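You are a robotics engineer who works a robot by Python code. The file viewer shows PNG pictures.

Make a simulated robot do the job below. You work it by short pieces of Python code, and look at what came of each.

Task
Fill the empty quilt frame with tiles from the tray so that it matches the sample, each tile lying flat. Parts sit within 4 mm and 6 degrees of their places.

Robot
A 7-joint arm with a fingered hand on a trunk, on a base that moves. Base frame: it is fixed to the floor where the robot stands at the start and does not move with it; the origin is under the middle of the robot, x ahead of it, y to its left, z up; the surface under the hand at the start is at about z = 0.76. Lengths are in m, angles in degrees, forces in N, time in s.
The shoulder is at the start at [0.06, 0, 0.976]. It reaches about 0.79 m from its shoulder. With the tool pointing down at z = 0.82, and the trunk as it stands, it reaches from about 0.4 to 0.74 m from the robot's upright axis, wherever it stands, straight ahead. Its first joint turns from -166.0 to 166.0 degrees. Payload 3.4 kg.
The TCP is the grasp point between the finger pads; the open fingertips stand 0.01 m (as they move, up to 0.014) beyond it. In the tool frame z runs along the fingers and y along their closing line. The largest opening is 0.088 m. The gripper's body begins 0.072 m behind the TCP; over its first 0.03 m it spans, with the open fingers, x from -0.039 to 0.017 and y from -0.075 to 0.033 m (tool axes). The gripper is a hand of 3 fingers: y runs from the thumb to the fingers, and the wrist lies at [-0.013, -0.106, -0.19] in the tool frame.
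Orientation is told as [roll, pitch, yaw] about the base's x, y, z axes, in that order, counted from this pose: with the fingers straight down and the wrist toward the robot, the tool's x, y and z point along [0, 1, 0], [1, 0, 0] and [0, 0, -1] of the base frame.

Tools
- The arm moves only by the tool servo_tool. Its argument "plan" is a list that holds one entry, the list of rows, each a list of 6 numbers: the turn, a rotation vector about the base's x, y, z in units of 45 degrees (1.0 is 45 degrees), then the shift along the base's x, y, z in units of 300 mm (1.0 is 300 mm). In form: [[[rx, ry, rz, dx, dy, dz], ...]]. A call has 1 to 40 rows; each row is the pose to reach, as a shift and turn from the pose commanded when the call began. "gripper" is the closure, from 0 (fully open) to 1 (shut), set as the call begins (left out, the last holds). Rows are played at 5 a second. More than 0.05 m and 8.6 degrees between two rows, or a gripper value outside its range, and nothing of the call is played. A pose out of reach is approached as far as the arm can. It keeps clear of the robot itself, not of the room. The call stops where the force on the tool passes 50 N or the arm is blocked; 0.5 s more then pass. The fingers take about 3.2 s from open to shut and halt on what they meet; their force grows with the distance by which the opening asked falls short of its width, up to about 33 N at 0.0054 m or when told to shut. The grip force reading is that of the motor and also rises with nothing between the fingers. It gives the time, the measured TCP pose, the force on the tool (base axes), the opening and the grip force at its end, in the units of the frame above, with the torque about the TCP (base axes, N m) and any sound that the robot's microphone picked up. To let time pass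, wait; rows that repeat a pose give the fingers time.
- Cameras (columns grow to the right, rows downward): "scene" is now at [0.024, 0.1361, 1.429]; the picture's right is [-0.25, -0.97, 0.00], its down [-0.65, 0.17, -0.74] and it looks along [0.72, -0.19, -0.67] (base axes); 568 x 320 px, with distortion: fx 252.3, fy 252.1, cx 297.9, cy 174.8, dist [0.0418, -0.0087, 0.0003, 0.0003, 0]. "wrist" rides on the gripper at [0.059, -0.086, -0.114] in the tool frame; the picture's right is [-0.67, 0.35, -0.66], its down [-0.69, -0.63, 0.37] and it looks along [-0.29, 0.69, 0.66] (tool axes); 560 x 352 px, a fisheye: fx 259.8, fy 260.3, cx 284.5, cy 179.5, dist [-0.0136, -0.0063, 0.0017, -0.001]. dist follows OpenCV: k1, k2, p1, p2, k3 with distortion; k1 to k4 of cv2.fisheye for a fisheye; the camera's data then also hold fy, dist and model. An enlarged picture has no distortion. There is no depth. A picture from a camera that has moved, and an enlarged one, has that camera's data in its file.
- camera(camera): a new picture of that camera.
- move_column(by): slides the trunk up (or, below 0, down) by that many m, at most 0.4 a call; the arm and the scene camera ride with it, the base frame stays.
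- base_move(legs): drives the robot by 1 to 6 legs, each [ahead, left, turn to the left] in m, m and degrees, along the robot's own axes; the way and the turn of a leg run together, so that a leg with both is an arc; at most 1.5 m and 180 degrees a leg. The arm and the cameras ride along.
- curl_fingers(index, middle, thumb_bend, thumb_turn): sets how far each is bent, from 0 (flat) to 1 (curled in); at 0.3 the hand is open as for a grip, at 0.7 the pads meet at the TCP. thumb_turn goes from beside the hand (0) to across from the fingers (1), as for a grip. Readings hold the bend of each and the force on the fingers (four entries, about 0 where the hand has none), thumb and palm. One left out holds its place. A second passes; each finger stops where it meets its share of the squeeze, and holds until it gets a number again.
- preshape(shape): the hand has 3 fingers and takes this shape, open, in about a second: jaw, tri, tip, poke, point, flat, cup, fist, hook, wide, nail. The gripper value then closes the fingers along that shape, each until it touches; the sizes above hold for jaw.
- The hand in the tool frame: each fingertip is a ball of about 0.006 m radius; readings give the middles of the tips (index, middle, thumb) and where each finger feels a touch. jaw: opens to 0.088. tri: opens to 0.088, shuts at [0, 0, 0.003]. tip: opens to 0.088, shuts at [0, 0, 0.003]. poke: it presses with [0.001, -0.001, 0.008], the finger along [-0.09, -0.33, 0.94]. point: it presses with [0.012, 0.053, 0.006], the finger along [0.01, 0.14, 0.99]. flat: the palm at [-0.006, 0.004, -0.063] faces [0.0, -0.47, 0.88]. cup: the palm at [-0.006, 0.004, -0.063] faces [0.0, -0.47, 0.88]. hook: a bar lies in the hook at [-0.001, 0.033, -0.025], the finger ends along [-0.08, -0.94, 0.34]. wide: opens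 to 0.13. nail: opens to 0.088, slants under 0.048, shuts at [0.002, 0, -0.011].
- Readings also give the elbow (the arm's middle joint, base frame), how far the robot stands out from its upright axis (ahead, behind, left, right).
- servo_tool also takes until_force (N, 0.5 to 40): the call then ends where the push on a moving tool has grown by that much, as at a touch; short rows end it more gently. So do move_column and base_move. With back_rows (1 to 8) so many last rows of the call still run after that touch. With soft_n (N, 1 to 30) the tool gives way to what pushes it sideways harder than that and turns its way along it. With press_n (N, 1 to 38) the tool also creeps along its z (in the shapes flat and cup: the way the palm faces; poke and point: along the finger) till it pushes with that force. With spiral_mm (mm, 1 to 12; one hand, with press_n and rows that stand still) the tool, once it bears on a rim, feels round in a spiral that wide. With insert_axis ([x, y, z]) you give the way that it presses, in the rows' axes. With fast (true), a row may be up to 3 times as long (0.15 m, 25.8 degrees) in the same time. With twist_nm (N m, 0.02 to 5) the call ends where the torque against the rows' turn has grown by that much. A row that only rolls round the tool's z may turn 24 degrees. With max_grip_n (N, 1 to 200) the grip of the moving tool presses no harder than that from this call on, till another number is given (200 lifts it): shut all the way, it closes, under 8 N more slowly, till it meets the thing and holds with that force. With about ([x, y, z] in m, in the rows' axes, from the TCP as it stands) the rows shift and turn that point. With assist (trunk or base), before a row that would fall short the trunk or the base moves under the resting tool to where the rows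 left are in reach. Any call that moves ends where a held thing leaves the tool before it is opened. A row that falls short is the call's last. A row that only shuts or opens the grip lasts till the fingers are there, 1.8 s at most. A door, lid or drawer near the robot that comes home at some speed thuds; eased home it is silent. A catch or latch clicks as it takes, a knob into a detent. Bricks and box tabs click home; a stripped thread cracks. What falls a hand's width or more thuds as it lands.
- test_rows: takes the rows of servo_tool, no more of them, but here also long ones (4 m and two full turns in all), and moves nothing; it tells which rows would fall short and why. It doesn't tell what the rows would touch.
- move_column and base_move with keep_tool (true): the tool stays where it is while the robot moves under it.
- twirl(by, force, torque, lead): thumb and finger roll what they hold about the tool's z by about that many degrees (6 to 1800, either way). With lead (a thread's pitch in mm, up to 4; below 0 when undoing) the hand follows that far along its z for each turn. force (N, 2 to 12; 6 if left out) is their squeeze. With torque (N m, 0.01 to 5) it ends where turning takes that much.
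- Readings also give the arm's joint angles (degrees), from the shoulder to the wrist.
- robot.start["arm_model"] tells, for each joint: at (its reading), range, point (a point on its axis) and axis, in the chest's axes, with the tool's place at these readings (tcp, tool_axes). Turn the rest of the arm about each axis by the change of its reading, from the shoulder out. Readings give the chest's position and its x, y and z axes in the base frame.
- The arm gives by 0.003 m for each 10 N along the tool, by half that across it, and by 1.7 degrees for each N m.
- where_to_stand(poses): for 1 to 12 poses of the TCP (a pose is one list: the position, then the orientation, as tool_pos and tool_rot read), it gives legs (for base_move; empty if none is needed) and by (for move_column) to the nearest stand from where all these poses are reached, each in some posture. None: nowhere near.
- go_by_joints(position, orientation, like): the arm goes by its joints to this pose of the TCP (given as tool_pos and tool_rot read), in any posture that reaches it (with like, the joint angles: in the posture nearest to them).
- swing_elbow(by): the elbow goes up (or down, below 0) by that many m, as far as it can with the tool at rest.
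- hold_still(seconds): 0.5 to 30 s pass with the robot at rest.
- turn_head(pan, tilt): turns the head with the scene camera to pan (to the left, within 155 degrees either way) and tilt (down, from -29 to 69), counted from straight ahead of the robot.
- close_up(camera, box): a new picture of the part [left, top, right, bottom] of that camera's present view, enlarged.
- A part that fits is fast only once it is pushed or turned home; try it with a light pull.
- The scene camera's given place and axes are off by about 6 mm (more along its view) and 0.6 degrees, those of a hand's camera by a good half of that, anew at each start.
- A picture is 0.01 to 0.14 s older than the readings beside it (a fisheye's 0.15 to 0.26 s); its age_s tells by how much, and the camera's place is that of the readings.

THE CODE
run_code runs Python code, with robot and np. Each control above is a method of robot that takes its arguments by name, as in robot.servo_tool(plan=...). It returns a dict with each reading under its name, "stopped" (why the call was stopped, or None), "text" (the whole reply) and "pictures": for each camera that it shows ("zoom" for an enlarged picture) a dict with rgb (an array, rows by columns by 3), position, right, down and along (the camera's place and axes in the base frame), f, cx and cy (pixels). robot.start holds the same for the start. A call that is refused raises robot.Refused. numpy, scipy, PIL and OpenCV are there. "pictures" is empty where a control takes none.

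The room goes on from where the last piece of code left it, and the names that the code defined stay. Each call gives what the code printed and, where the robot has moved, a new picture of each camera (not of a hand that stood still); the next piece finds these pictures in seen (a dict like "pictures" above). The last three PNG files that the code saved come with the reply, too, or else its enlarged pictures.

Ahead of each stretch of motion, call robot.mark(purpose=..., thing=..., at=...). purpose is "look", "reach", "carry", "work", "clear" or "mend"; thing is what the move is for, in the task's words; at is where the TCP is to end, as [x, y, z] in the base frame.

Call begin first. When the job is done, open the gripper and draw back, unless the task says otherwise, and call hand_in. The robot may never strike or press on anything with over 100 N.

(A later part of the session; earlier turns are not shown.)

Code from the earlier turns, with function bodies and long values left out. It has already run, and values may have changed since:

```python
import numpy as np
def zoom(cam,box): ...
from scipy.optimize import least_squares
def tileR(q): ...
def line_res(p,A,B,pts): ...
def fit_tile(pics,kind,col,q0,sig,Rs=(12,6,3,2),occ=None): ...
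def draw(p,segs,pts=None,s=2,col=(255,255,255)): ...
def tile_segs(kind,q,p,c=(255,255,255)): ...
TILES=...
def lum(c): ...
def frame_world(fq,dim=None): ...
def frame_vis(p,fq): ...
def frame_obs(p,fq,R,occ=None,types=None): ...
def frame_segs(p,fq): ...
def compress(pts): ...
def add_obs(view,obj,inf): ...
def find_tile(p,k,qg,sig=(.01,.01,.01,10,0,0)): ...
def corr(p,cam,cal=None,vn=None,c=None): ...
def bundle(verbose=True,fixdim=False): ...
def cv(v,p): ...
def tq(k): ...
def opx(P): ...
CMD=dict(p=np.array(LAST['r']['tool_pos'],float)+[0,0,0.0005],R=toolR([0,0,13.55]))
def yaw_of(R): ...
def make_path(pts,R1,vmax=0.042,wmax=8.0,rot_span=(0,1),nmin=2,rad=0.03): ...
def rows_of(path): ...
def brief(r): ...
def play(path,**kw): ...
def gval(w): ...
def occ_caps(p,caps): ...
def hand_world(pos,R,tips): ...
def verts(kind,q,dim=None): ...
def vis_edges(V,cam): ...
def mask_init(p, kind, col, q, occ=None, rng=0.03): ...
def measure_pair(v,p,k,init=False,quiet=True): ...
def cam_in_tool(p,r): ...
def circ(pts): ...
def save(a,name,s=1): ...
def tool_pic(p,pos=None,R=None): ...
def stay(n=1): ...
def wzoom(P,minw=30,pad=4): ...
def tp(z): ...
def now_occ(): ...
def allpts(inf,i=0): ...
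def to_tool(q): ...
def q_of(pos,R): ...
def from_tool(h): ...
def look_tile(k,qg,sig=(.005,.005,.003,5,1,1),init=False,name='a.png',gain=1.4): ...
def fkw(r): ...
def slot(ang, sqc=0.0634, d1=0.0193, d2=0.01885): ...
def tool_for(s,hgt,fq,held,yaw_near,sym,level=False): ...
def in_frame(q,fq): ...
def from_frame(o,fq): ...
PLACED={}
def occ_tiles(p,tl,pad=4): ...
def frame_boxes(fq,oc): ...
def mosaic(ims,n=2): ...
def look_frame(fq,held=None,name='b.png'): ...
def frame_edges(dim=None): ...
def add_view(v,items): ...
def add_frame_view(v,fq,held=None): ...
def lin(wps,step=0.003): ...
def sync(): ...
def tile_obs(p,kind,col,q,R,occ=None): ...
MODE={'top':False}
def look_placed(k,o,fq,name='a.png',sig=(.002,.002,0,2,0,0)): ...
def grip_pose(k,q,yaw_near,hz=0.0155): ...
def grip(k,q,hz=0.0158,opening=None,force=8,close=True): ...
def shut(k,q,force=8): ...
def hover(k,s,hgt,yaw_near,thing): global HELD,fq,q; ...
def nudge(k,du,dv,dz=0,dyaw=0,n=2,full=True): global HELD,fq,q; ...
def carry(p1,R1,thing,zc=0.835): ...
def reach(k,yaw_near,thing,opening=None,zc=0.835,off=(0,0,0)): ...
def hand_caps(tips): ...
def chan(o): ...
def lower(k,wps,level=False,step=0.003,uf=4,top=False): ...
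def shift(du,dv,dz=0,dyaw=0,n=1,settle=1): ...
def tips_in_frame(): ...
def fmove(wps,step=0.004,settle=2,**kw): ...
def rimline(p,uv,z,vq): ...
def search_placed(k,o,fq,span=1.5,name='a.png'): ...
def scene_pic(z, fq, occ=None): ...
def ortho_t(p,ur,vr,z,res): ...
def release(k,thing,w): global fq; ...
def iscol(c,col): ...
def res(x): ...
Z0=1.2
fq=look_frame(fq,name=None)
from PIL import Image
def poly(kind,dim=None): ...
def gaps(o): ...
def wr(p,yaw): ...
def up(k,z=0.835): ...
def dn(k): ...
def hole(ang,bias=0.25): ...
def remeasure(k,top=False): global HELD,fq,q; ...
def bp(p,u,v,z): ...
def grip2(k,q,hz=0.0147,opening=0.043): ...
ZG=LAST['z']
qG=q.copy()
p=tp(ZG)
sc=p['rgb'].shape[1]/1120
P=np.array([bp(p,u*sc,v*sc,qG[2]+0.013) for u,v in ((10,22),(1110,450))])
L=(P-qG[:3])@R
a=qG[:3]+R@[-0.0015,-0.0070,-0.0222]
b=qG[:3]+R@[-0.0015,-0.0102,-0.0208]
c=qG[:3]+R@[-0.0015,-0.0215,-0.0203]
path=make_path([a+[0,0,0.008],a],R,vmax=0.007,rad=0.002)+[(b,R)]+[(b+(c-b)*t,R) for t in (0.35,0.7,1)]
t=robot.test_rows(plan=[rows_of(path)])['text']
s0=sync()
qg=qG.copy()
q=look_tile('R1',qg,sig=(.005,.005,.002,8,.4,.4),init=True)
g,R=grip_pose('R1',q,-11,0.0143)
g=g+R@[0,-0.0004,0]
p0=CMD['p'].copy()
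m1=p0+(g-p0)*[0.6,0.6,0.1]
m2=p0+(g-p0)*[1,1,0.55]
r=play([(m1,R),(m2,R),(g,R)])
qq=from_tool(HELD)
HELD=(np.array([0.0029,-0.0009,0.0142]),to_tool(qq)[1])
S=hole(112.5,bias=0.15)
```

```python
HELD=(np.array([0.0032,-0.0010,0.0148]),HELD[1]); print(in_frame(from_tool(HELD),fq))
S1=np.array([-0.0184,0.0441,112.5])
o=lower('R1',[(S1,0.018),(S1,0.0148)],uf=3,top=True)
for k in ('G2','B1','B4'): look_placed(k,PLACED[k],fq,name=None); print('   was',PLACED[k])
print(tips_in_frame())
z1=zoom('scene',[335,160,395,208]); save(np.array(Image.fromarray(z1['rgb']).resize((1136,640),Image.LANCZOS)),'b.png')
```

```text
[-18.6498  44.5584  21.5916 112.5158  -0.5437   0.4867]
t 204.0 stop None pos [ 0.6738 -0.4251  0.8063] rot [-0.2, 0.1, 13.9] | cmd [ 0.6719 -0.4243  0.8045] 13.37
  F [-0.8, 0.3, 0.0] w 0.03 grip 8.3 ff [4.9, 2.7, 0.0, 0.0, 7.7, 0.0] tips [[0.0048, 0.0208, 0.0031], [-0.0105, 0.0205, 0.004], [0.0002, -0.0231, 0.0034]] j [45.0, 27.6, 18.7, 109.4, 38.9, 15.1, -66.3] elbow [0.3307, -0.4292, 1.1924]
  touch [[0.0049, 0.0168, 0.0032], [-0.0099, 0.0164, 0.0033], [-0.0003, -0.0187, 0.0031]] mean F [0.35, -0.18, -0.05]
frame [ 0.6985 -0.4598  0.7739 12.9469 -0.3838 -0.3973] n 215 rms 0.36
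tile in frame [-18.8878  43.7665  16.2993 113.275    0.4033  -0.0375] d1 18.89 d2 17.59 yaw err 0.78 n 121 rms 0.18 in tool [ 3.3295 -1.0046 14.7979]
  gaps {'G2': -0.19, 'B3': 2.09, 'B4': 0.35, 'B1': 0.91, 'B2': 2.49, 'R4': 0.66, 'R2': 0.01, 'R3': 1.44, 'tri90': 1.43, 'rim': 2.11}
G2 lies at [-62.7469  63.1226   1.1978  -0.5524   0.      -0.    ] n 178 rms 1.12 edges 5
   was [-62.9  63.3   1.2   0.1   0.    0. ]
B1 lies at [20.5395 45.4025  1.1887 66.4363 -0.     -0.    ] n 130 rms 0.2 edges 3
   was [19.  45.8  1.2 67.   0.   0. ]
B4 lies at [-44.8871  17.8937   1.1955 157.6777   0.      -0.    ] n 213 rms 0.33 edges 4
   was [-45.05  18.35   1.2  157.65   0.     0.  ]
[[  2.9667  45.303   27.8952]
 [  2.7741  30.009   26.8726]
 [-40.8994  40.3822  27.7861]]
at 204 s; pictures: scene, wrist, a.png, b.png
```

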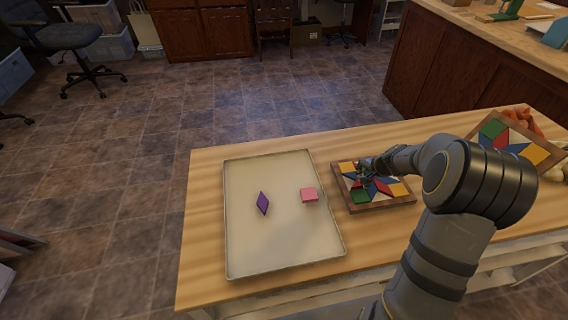

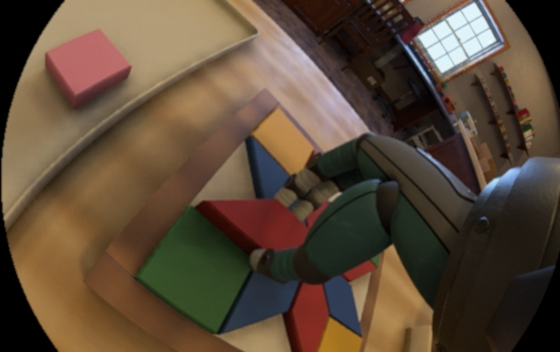

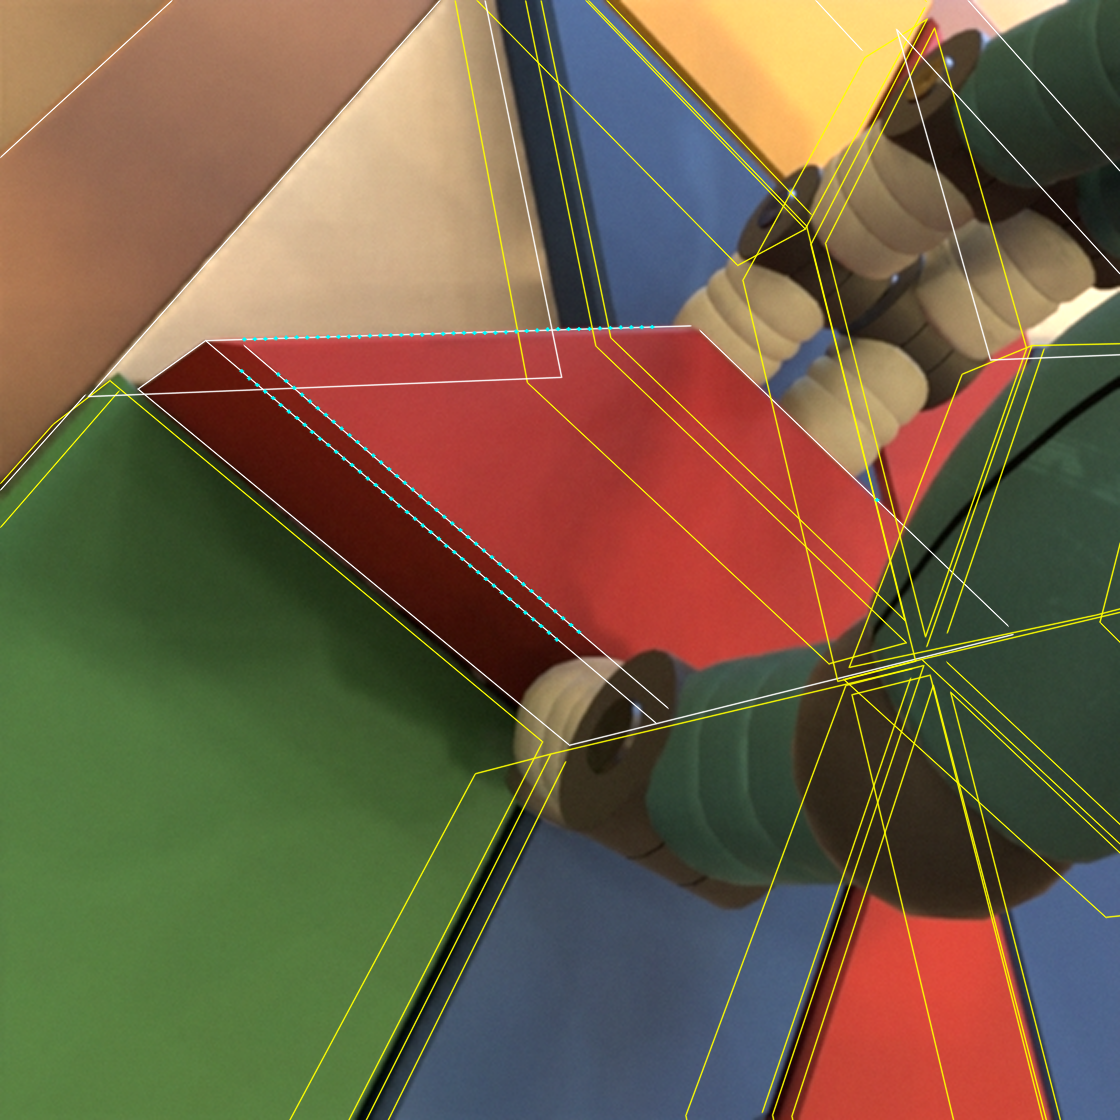

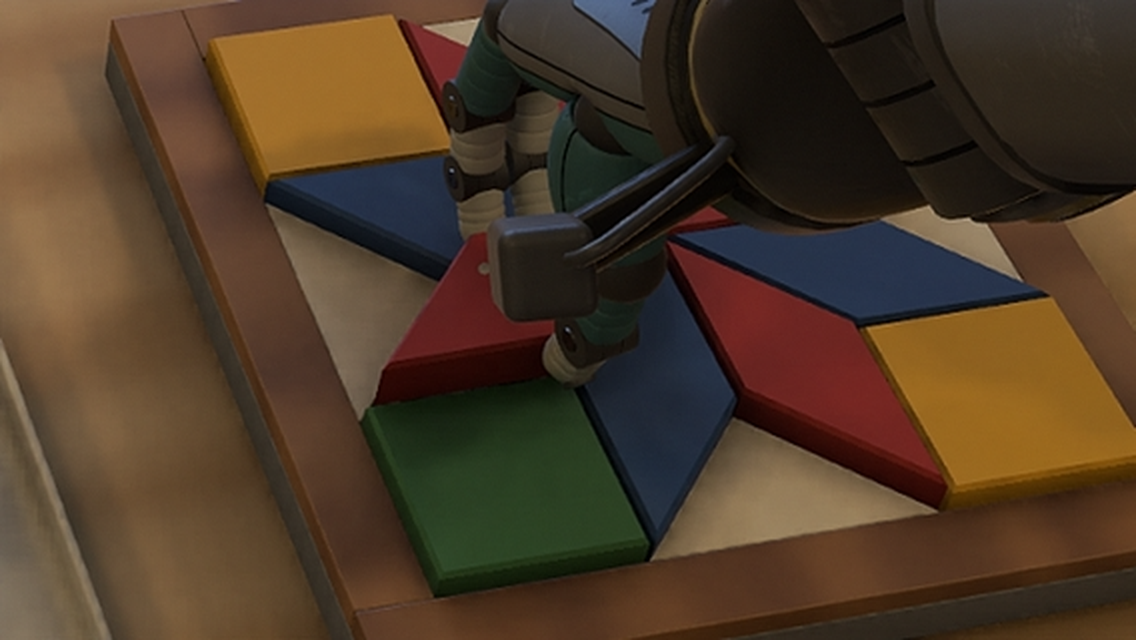

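```python
look_frame_old=look_frame
def look_frame(fq,held=None,name='b.png'):
    oc=now_occ(); Z=[zoom('wrist',b) for b in frame_boxes(fq,oc)]; P=[tp(z) for z in Z]
    q0=np.array(fq,float); q=q0.copy(); sig=np.array([.003,.003,.002,1,.5,.5]); OC=[oc(p) for p in P]
    OH=[occ_tiles(p,[held],6) if held else (lambda uv:np.zeros(len(uv),bool)) for p in P]; MODE['top']=True
    try:
        for R in (10,6,4,3,2):
            tl=[(TILES[k][0],from_frame(o,q)) for k,o in PLACED.items()]+([held] if held else []); OF=[]; OT=[]
            for i,p in enumerate(P):
                a,b,h=OC[i],occ_tiles(p,tl,4),OH[i]
                OF+=[(i,n,pts) for n,pts in frame_obs(p,q,min(R,7),lambda uv:a(uv)|b(uv),None)]
                for k,o in PLACED.items():
                    OT+=[(i,k,m,n,pts) for m,n,pts in tile_obs(p,TILES[k][0],TILES[k][1],from_frame(o,q),R,(lambda uv:a(uv)|h(uv)) if held else a)]
            VL={k:verts(TILES[k][0],np.r_[o[:3]/1000,o[3:]]) for k,o in PLACED.items()}
            def res(x):
                qq=q0+x*sig; E,_=frame_world(qq); Rq=tileR(qq); V={k:v@Rq.T+qq[:3] for k,v in VL.items()}
                return np.concatenate([line_res(P[i],E[n][0],E[n][1],pts) for i,n,pts in OF]+[0.7*line_res(P[i],V[k][m],V[k][n],pts) for i,k,m,n,pts in OT]+[x])
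            s=least_squares(res,(q-q0)/sig,loss='soft_l1',f_scale=0.5); q=q0+s.x*sig
    finally: MODE['top']=False
    print('frame',q,'n',len(s.fun)-6,'rms %.2f'%np.sqrt(np.mean(s.fun[:-6]**2)))
    if name: save(mosaic([draw(p,frame_segs(p,q)+[sg for k,o in PLACED.items() for sg in tile_segs(TILES[k][0],from_frame(o,q),p,(255,255,0))],np.vstack([x[-1] for x in OF+OT if x[0]==i]),s=1) for i,p in enumerate(P)],2 if len(P)<5 else 3),name)
    return q
fq=look_frame(np.array([0.6981,-0.4603,0.7751,12.89,-0.01,-0.4]),('di',q))
o=remeasure('R1',top=True)
for k in ('G2','B1','B4'): look_placed(k,PLACED[k],fq,name=None); print('   was',PLACED[k])
print(tips_in_frame())
```

```text
frame [ 0.6981 -0.4596  0.7751 12.7869  0.1402 -0.0844] n 1100 rms 0.40
frame [ 0.6981 -0.4596  0.7751 12.7839  0.1398 -0.0828] n 1098 rms 0.40
tile in frame [-18.7188  43.5924  14.5982 113.5262   0.0193  -0.2212] d1 18.72 d2 17.59 yaw err 1.03 n 121 rms 0.18 in tool [ 3.3481 -1.0143 14.7833]
  gaps {'G2': -0.21, 'B3': 2.28, 'B4': 0.31, 'B1': 0.56, 'B2': 2.13, 'R4': 0.35, 'R2': -0.31, 'R3': 1.35, 'tri90': 1.41, 'rim': 2.37}
G2 lies at [-62.9538  63.3547   1.2     -0.0067  -0.       0.    ] n 216 rms 0.47 edges 5
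   was [-62.9  63.3   1.2   0.1   0.    0. ]
B1 lies at [18.863  45.6426  1.2006 66.8993 -0.      0.    ] n 131 rms 0.08 edges 3
   was [19.  45.8  1.2 67.   0.   0. ]
B4 lies at [-44.9751  18.4793   1.1996 157.7625  -0.       0.    ] n 212 rms 0.1 edges 4
   was [-45.05  18.35   1.2  157.65   0.     0.  ]
[[  3.1023  45.2906  26.2355]
 [  2.9565  29.9865  25.3673]
 [-40.749   40.2428  26.0314]]
at 204 s; pictures: b.png, a.png
```

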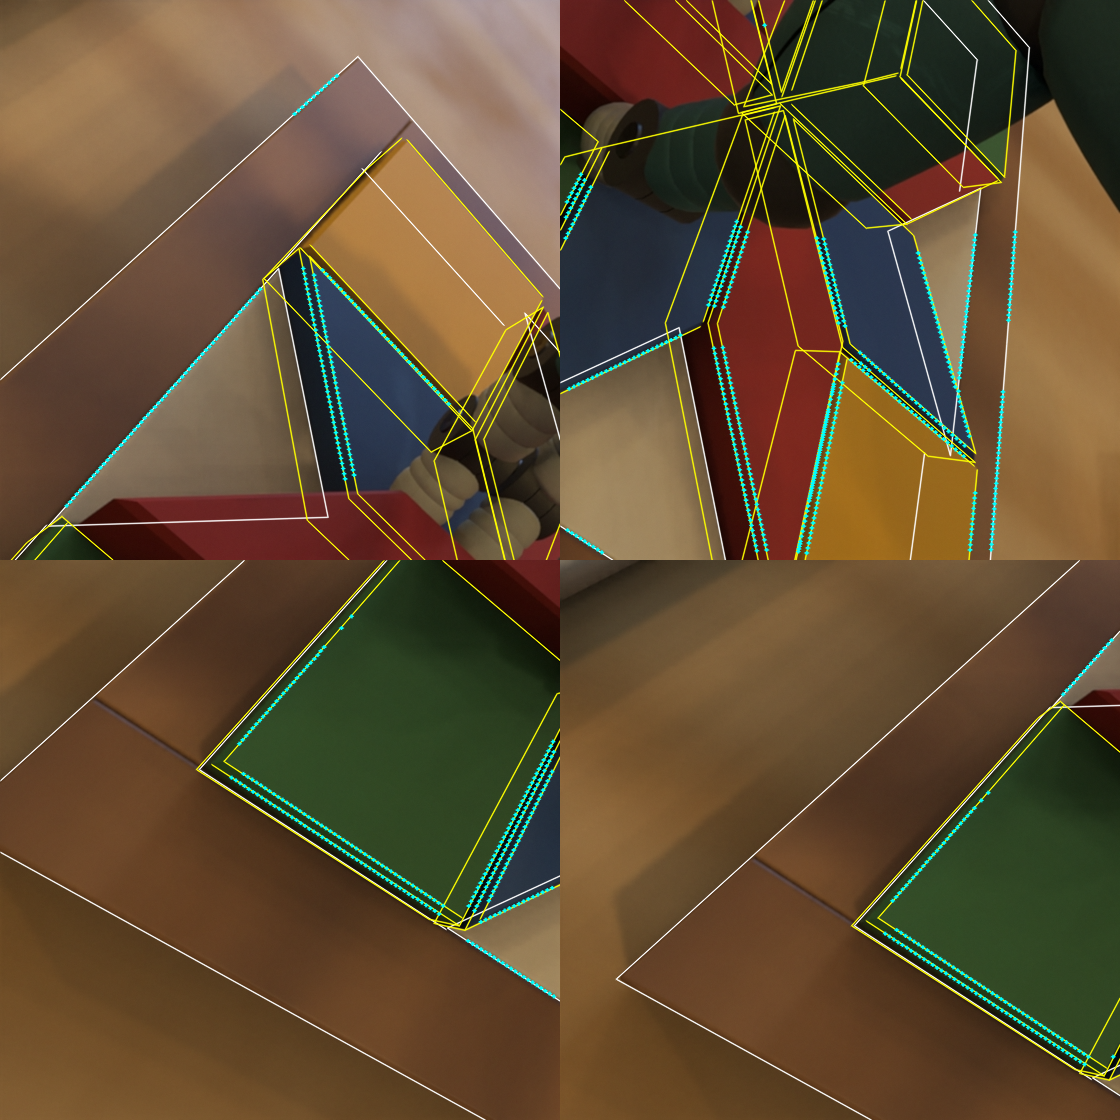

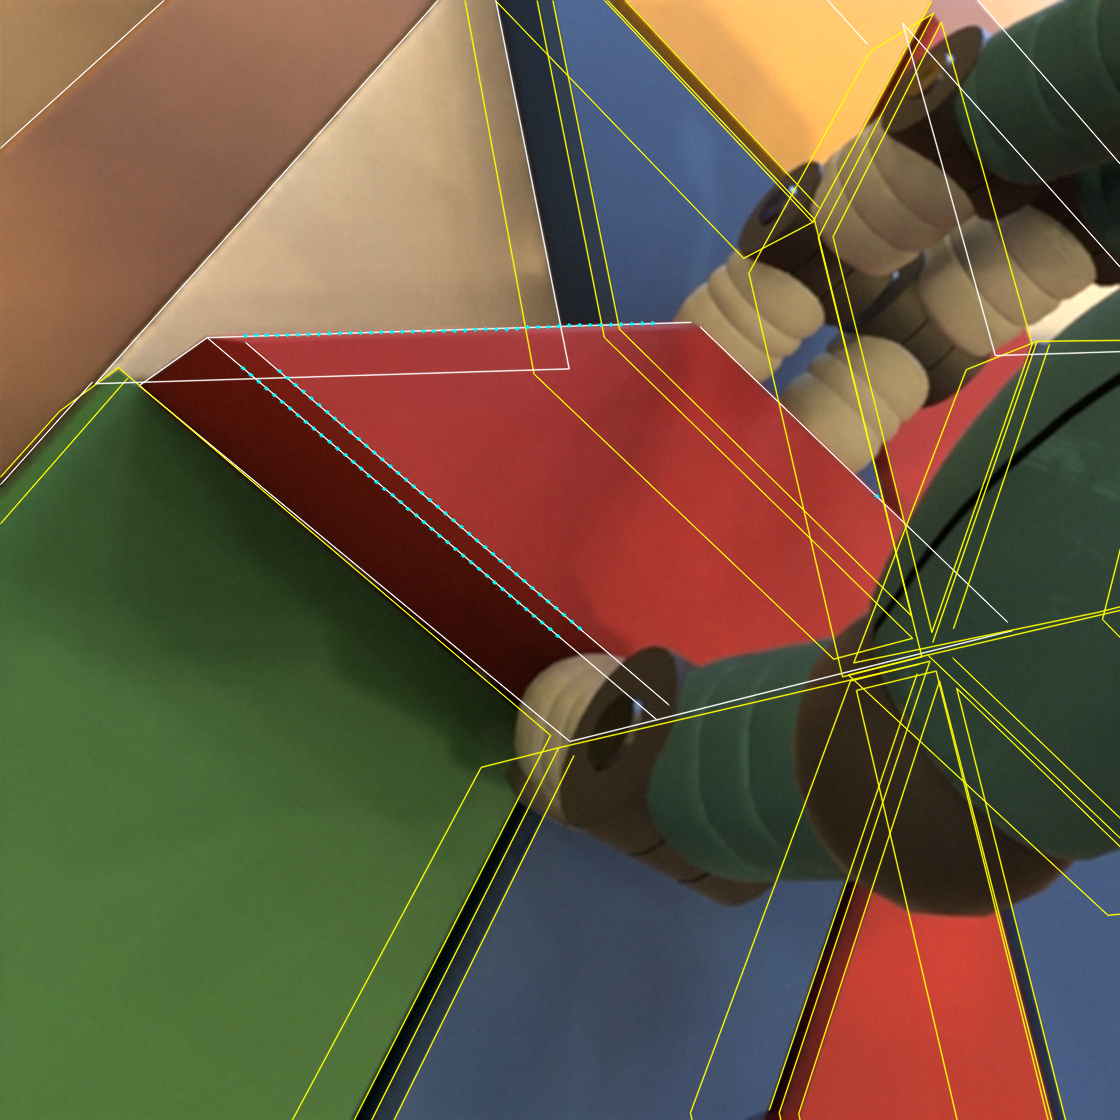

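```python
S1=np.array([-0.0186,0.0441,112.6])
o=lower('R1',[(S1,0.0142),(S1,0.0119)],uf=2.5,top=True); g_=gaps(o)
print(tips_in_frame())
```

```text
t 205.5 stop None pos [ 0.6737 -0.4248  0.8034] rot [-0.2, 0.0, 13.3] | cmd [ 0.6719 -0.4238  0.8018] 12.44
  F [0.5, 0.3, -1.6] w 0.03 grip 8.2 ff [5.0, 2.6, 0.0, 0.0, 7.8, 0.1] tips [[0.0048, 0.0208, 0.0031], [-0.0105, 0.0205, 0.004], [0.0002, -0.0231, 0.0034]] j [44.9, 28.0, 18.8, 109.5, 39.2, 14.2, -66.2] elbow [0.3335, -0.4299, 1.1908]
  touch [[0.0047, 0.0172, 0.0029], [-0.0098, 0.0176, 0.0039], [0.0005, -0.0188, 0.0025]] mean F [-0.09, 0.31, -0.01]
frame [ 0.6974 -0.4599  0.7759 12.3194  0.1557 -0.0409] n 1203 rms 0.40
tile in frame [-18.1262  44.22    11.1187 112.7245   0.1391  -0.4422] d1 18.13 d2 18.45 yaw err 0.22 n 122 rms 0.15 in tool [ 3.4381 -0.9658 14.7284]
  gaps {'G2': 0.99, 'B3': 2.51, 'B4': 1.28, 'B1': 0.54, 'B2': 2.15, 'R4': 0.6, 'R2': -0.04, 'R3': 1.72, 'tri90': 0.64, 'rim': 1.48}
[[  3.6515  45.6576  22.7158]
 [  3.3831  30.3548  21.8544]
 [-40.2389  40.9629  22.4836]]
at 206 s; pictures: scene, wrist, a.png
```

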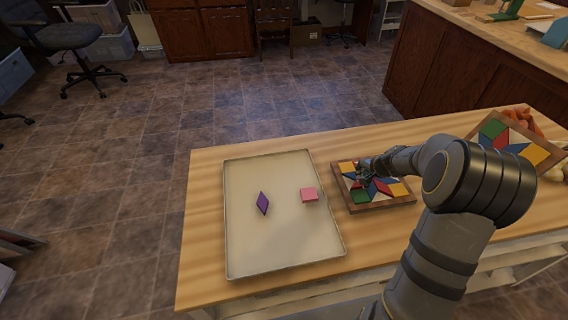

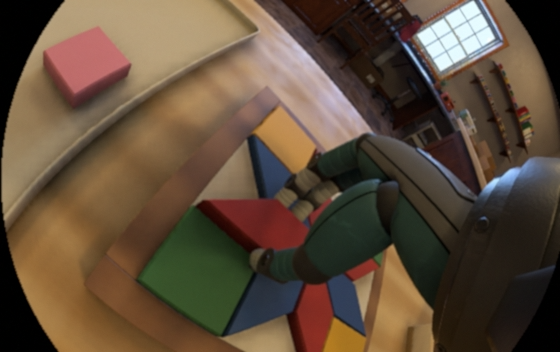

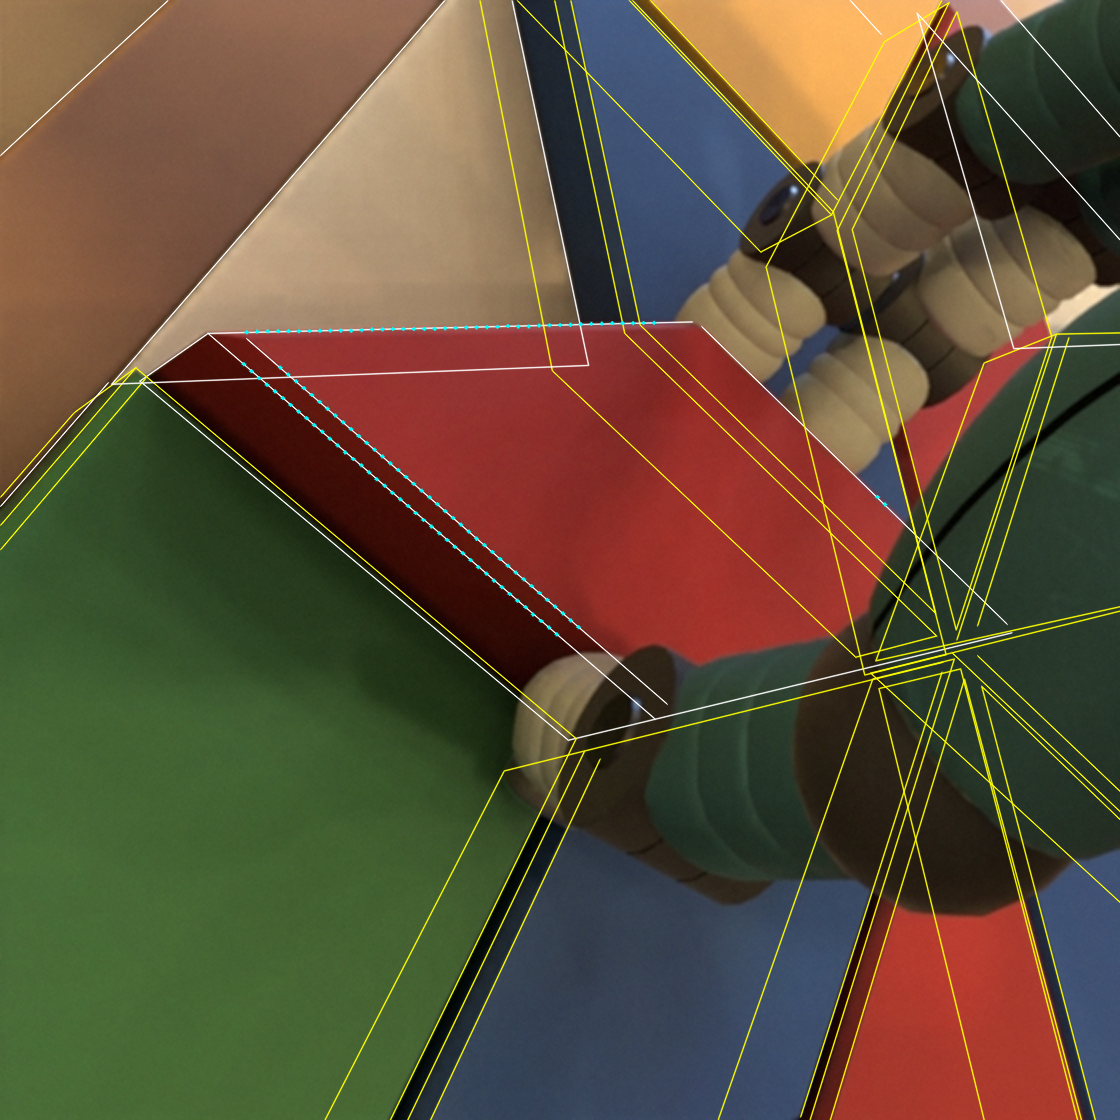

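```python
release('R1','red diamond tile',0.042)
z1=zoom('scene',[335,160,395,208]); save(np.array(Image.fromarray(z1['rgb']).resize((1136,640),Image.LANCZOS)),'b.png')
```

```text
t 206.8 stop None pos [ 0.6737 -0.4248  0.8035] rot [-0.2, 0.0, 13.3] | cmd [ 0.6719 -0.4238  0.8018] 12.44
  F [0.2, -0.2, 0.5] w 0.0413 grip 0.0 ff [0.1, 0.0, 0.0, 0.0, 0.0, 0.1] tips [[0.0051, 0.0274, 0.0029], [-0.0096, 0.0268, 0.0039], [0.0006, -0.0276, 0.0037]] j [44.9, 28.0, 18.8, 109.5, 39.2, 14.2, -66.2] elbow [0.3335, -0.4299, 1.1908]
frame [ 0.6973 -0.4599  0.7759 12.4006  0.2226 -0.1856] n 1296 rms 0.51
R1 lies at [-17.3206  43.9032   1.1938 111.9897   0.       0.    ] d1 17.32 d2 18.80 yaw err -0.51 n 165 rms 0.23 edges 4
R1 lies at [-17.0967  43.8281   0.7878 112.0518  -0.0658   0.0729] n 167 rms 0.12 edges 4
[[ 10.4272  45.9588  22.8489]
 [  9.8339  31.2554  21.8968]
 [-44.5723  41.4169  22.2829]]
at 207 s; pictures: scene, wrist, a.png, b.png
```

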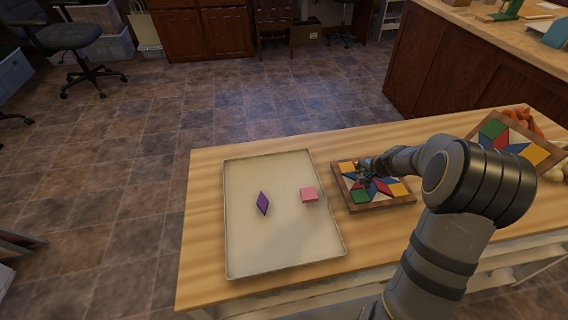

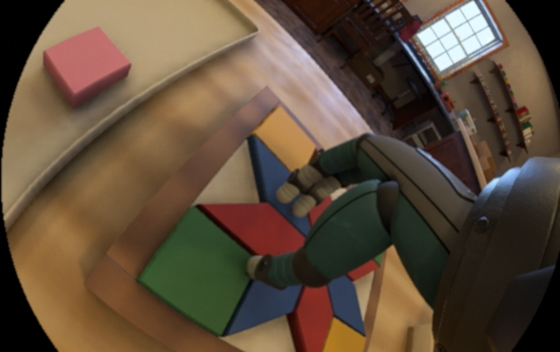

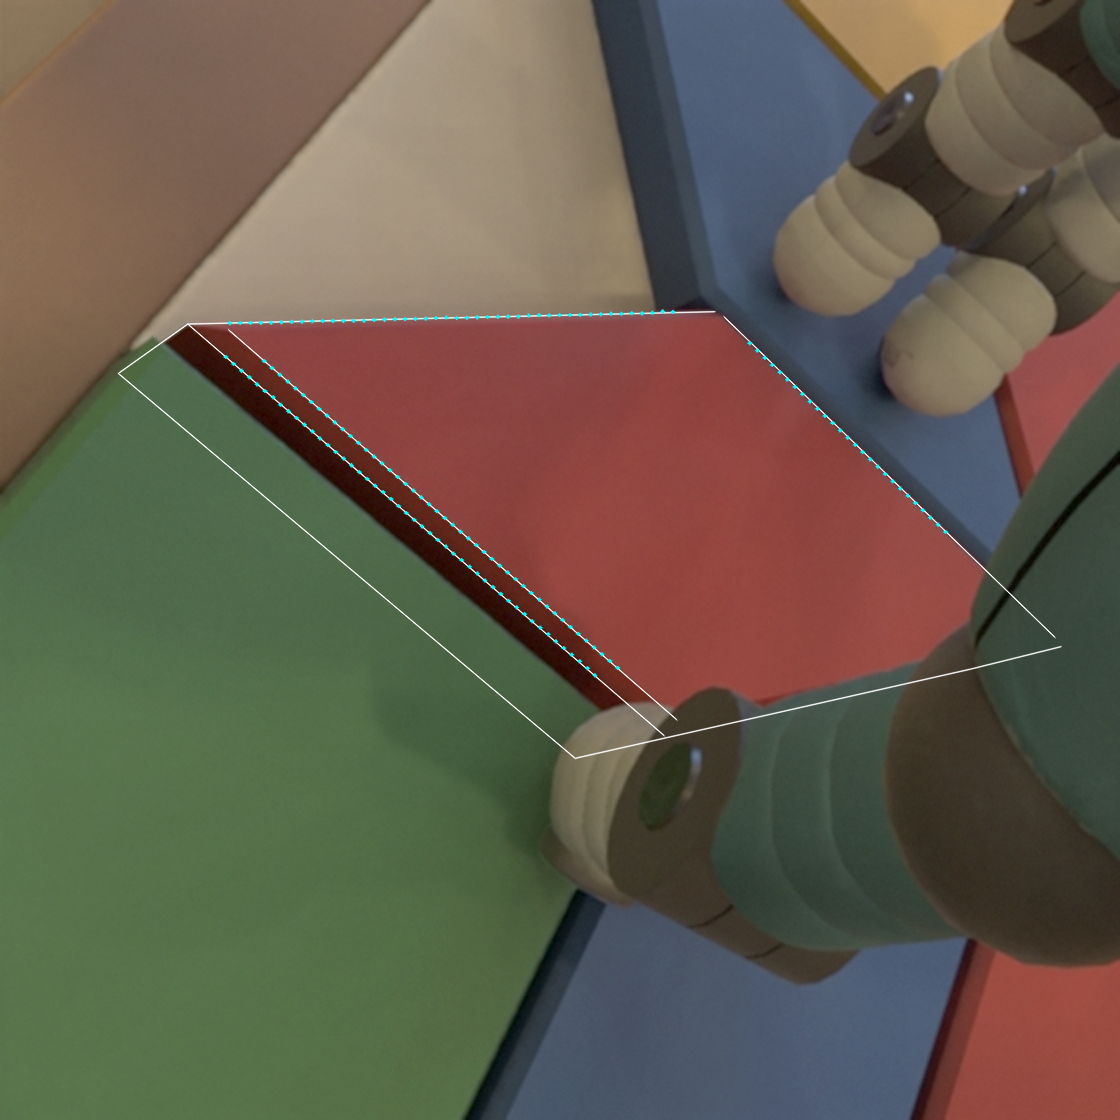

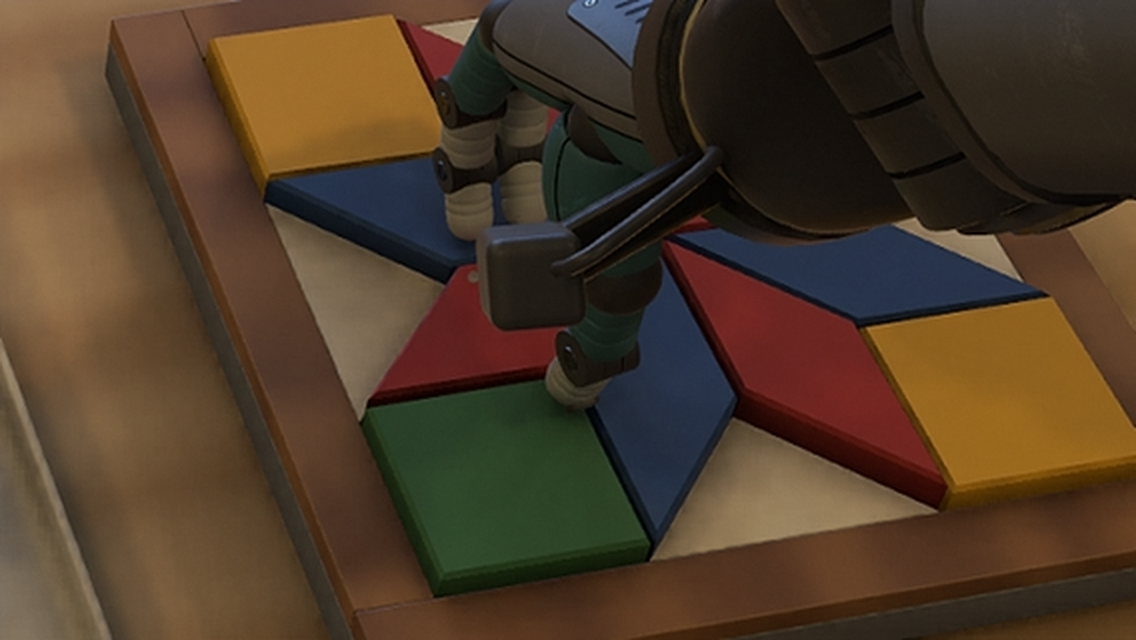

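```python
PLACED['R1']=np.array([-17.5,43.9,1.2,112.0,0,0])
end=np.array([0.58,-0.52,0.885]); p0=CMD['p'].copy()
robot.mark(purpose='clear',thing='quilt frame',at=end.tolist())
path=make_path([p0+[0,0,0.055],end],CMD['R'],vmax=0.032,rad=0.02)
t=robot.test_rows(plan=[rows_of(path)])['text']; assert t.startswith('every'),t
r=play(path+path[-1:],gripper=0.0)
```

```text
t 209.2 stop None pos [ 0.5821 -0.5207  0.8872] rot [-0.2, -0.1, 13.3] | cmd [ 0.58  -0.52   0.885] 12.44
  F [-0.4, 0.2, 0.3] w 0.0879 grip 0.0 ff [0.1, 0.0, 0.0, 0.0, 0.1, 0.0] tips [[0.0055, 0.0494, 0.0016], [-0.0088, 0.0503, 0.0019], [-0.0002, -0.0501, 0.0007]] j [59.4, 8.5, 11.7, 117.3, 44.8, 36.5, -80.7] elbow [0.2552, -0.4069, 1.2318]
at 209 s; pictures: scene, wrist
```

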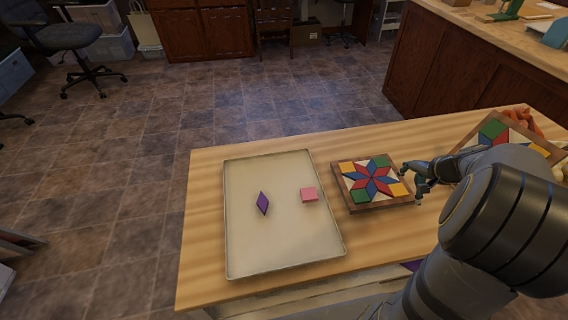

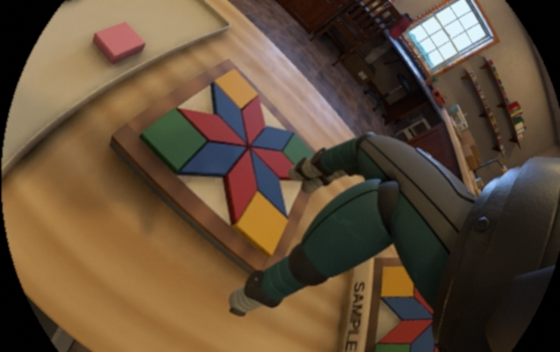

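```python
fq=look_frame(np.array([0.698,-0.460,0.775,12.5,0,0]),name=None); fq=look_frame(fq,name=None)
NOM={'Y1':45,'G2':135,'Y2':225,'G1':315,'B1':67.5,'B4':157.5,'B3':247.5,'B2':337.5,'R2':22.5,'R1':112.5,'R3':202.5,'R4':292.5}
zs=zoom('scene',[328,148,423,218]); tl=[(TILES[k][0],from_frame(o,fq)) for k,o in PLACED.items()]
ps=scene_pic(zs,fq,lambda p:occ_tiles(p,tl,3))
MODE['top']=True
try:
    for k,a in NOM.items():
        kind,col,_=TILES[k]; qg=from_frame(PLACED[k],fq); pw=tp(wzoom(verts(kind,qg),pad=6)); oc=now_occ()
        qq,inf=fit_tile([pw,ps],kind,col,qg,(.002,.002,.002,2,2,2),Rs=(6,4,3,2),occ=lambda p:oc(p) if p is pw else None)
        o=in_frame(qq,fq); s=slot(a,sqc=0.0628,d1=0.0184,d2=0.0184); sym=90 if kind=='sq' else 180
        print(k,'off %.1f mm'%np.hypot(*(o[:2]-s[:2]*1000)),'turn %.1f'%((o[3]-s[2]+sym/2)%sym-sym/2),'dz %.1f'%(o[2]-Z0),'tilt %.1f'%np.hypot(*o[4:]),'n',inf['n'],'rms %.2f'%inf['rms'])
finally: MODE['top']=False
im=Image.fromarray(zs['rgb']); im.resize((im.width*2,im.height*2),Image.LANCZOS).save('a.png')
zw=zoom('wrist',[105,55,335,275]); im=Image.fromarray(zw['rgb']); im.resize((im.width*2,im.height*2),Image.LANCZOS).save('b.png')
zc=zoom('wrist',[218,118,278,178]); im=Image.fromarray(zc['rgb']); im.resize((im.width*2,im.height*2),Image.LANCZOS).save('c.png')
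```

```text
frame [ 0.6977 -0.4614  0.7752 12.28   -0.0006  0.0455] n 1569 rms 0.36
frame [ 0.6977 -0.4614  0.7753 12.3033  0.0273  0.0823] n 1625 rms 0.37
scene fit [ 0.6996 -0.4605  0.7759 13.183 ] 200 0.26
Y1 off 0.7 mm turn -0.9 dz -0.3 tilt 0.1 n 51 rms 0.03
G2 off 0.6 mm turn 0.1 dz -0.5 tilt 0.4 n 226 rms 0.10
Y2 off 0.9 mm turn 0.1 dz -0.2 tilt 0.3 n 313 rms 0.32
G1 off 1.2 mm turn -0.1 dz -0.3 tilt 0.0 n 100 rms 0.06
B1 off 1.2 mm turn -0.3 dz 0.1 tilt 0.3 n 222 rms 0.38
B4 off 1.1 mm turn 0.1 dz 0.5 tilt 0.3 n 226 rms 0.26
B3 off 1.2 mm turn -0.6 dz -0.2 tilt 0.3 n 194 rms 0.05
B2 off 1.1 mm turn -0.4 dz -0.2 tilt 0.1 n 164 rms 0.36
R2 off 3.4 mm turn 0.5 dz -3.1 tilt 0.8 n 203 rms 0.47
R1 off 1.4 mm turn -0.4 dz -0.3 tilt 0.2 n 276 rms 0.13
R3 off 2.3 mm turn 0.2 dz -1.0 tilt 0.5 n 231 rms 0.14
R4 off 0.5 mm turn 0.3 dz 0.2 tilt 0.1 n 155 rms 0.17
at 209 s; pictures: a.png, b.png, c.png
```

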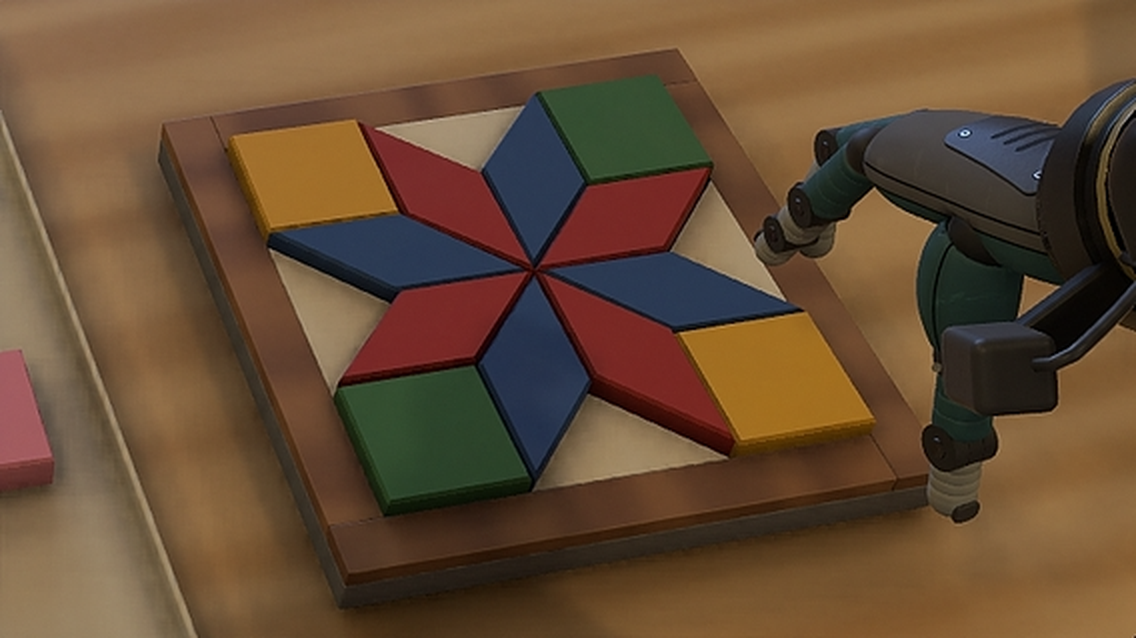

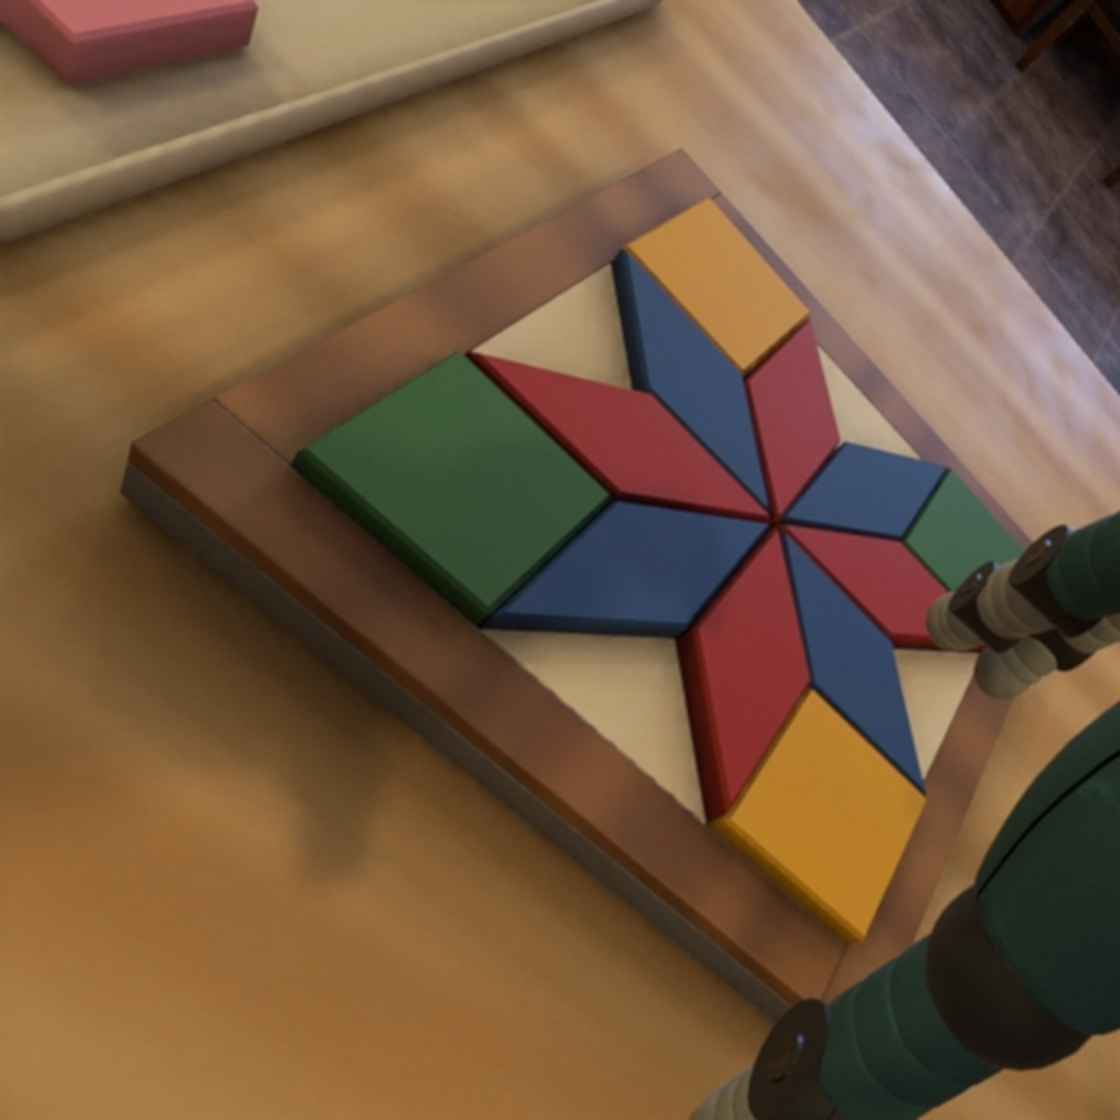

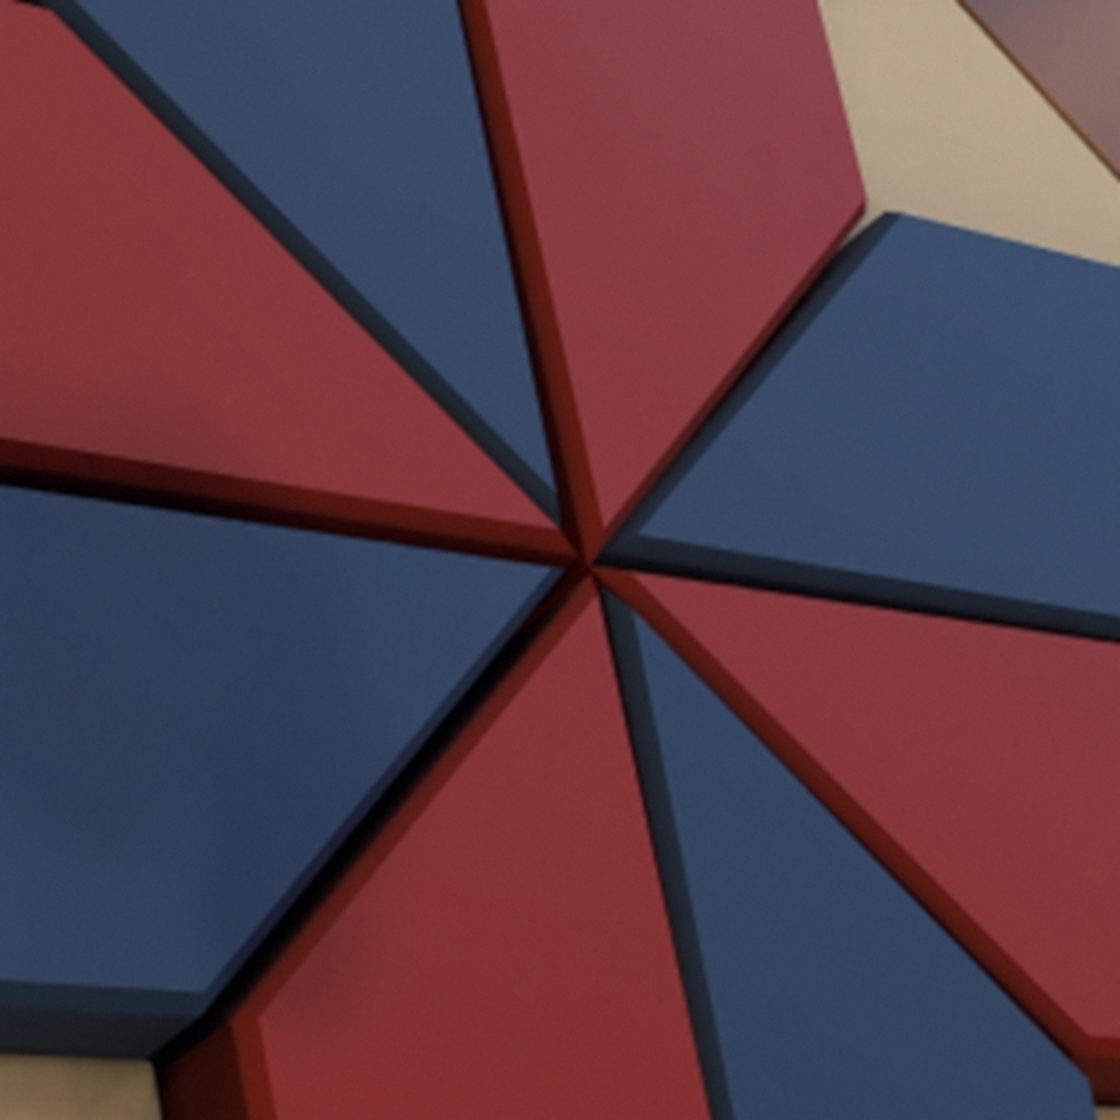

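```python
for k,n in (('R2','a.png'),('R3','b.png')):
    o=search_placed(k,PLACED[k],fq,span=0.8,name=n); s=slot(NOM[k],d1=0.0184,d2=0.0184)
    print('   off %.1f mm'%np.hypot(*(o[:2]-s[:2]*1000)))
```

```text
R2 lies at [43.9485 18.132   1.2003 22.9064 -0.     -0.    ] d1 18.13 d2 18.26 yaw err 0.41 n 177 rms 0.87 edges 5
   off 0.5 mm
R3 lies at [-43.3477 -19.2543   1.1993  22.5881   0.       0.    ] d1 19.25 d2 17.04 yaw err 0.09 n 202 rms 0.26 edges 5
   off 1.4 mm
at 209 s; pictures: a.png, b.png
```

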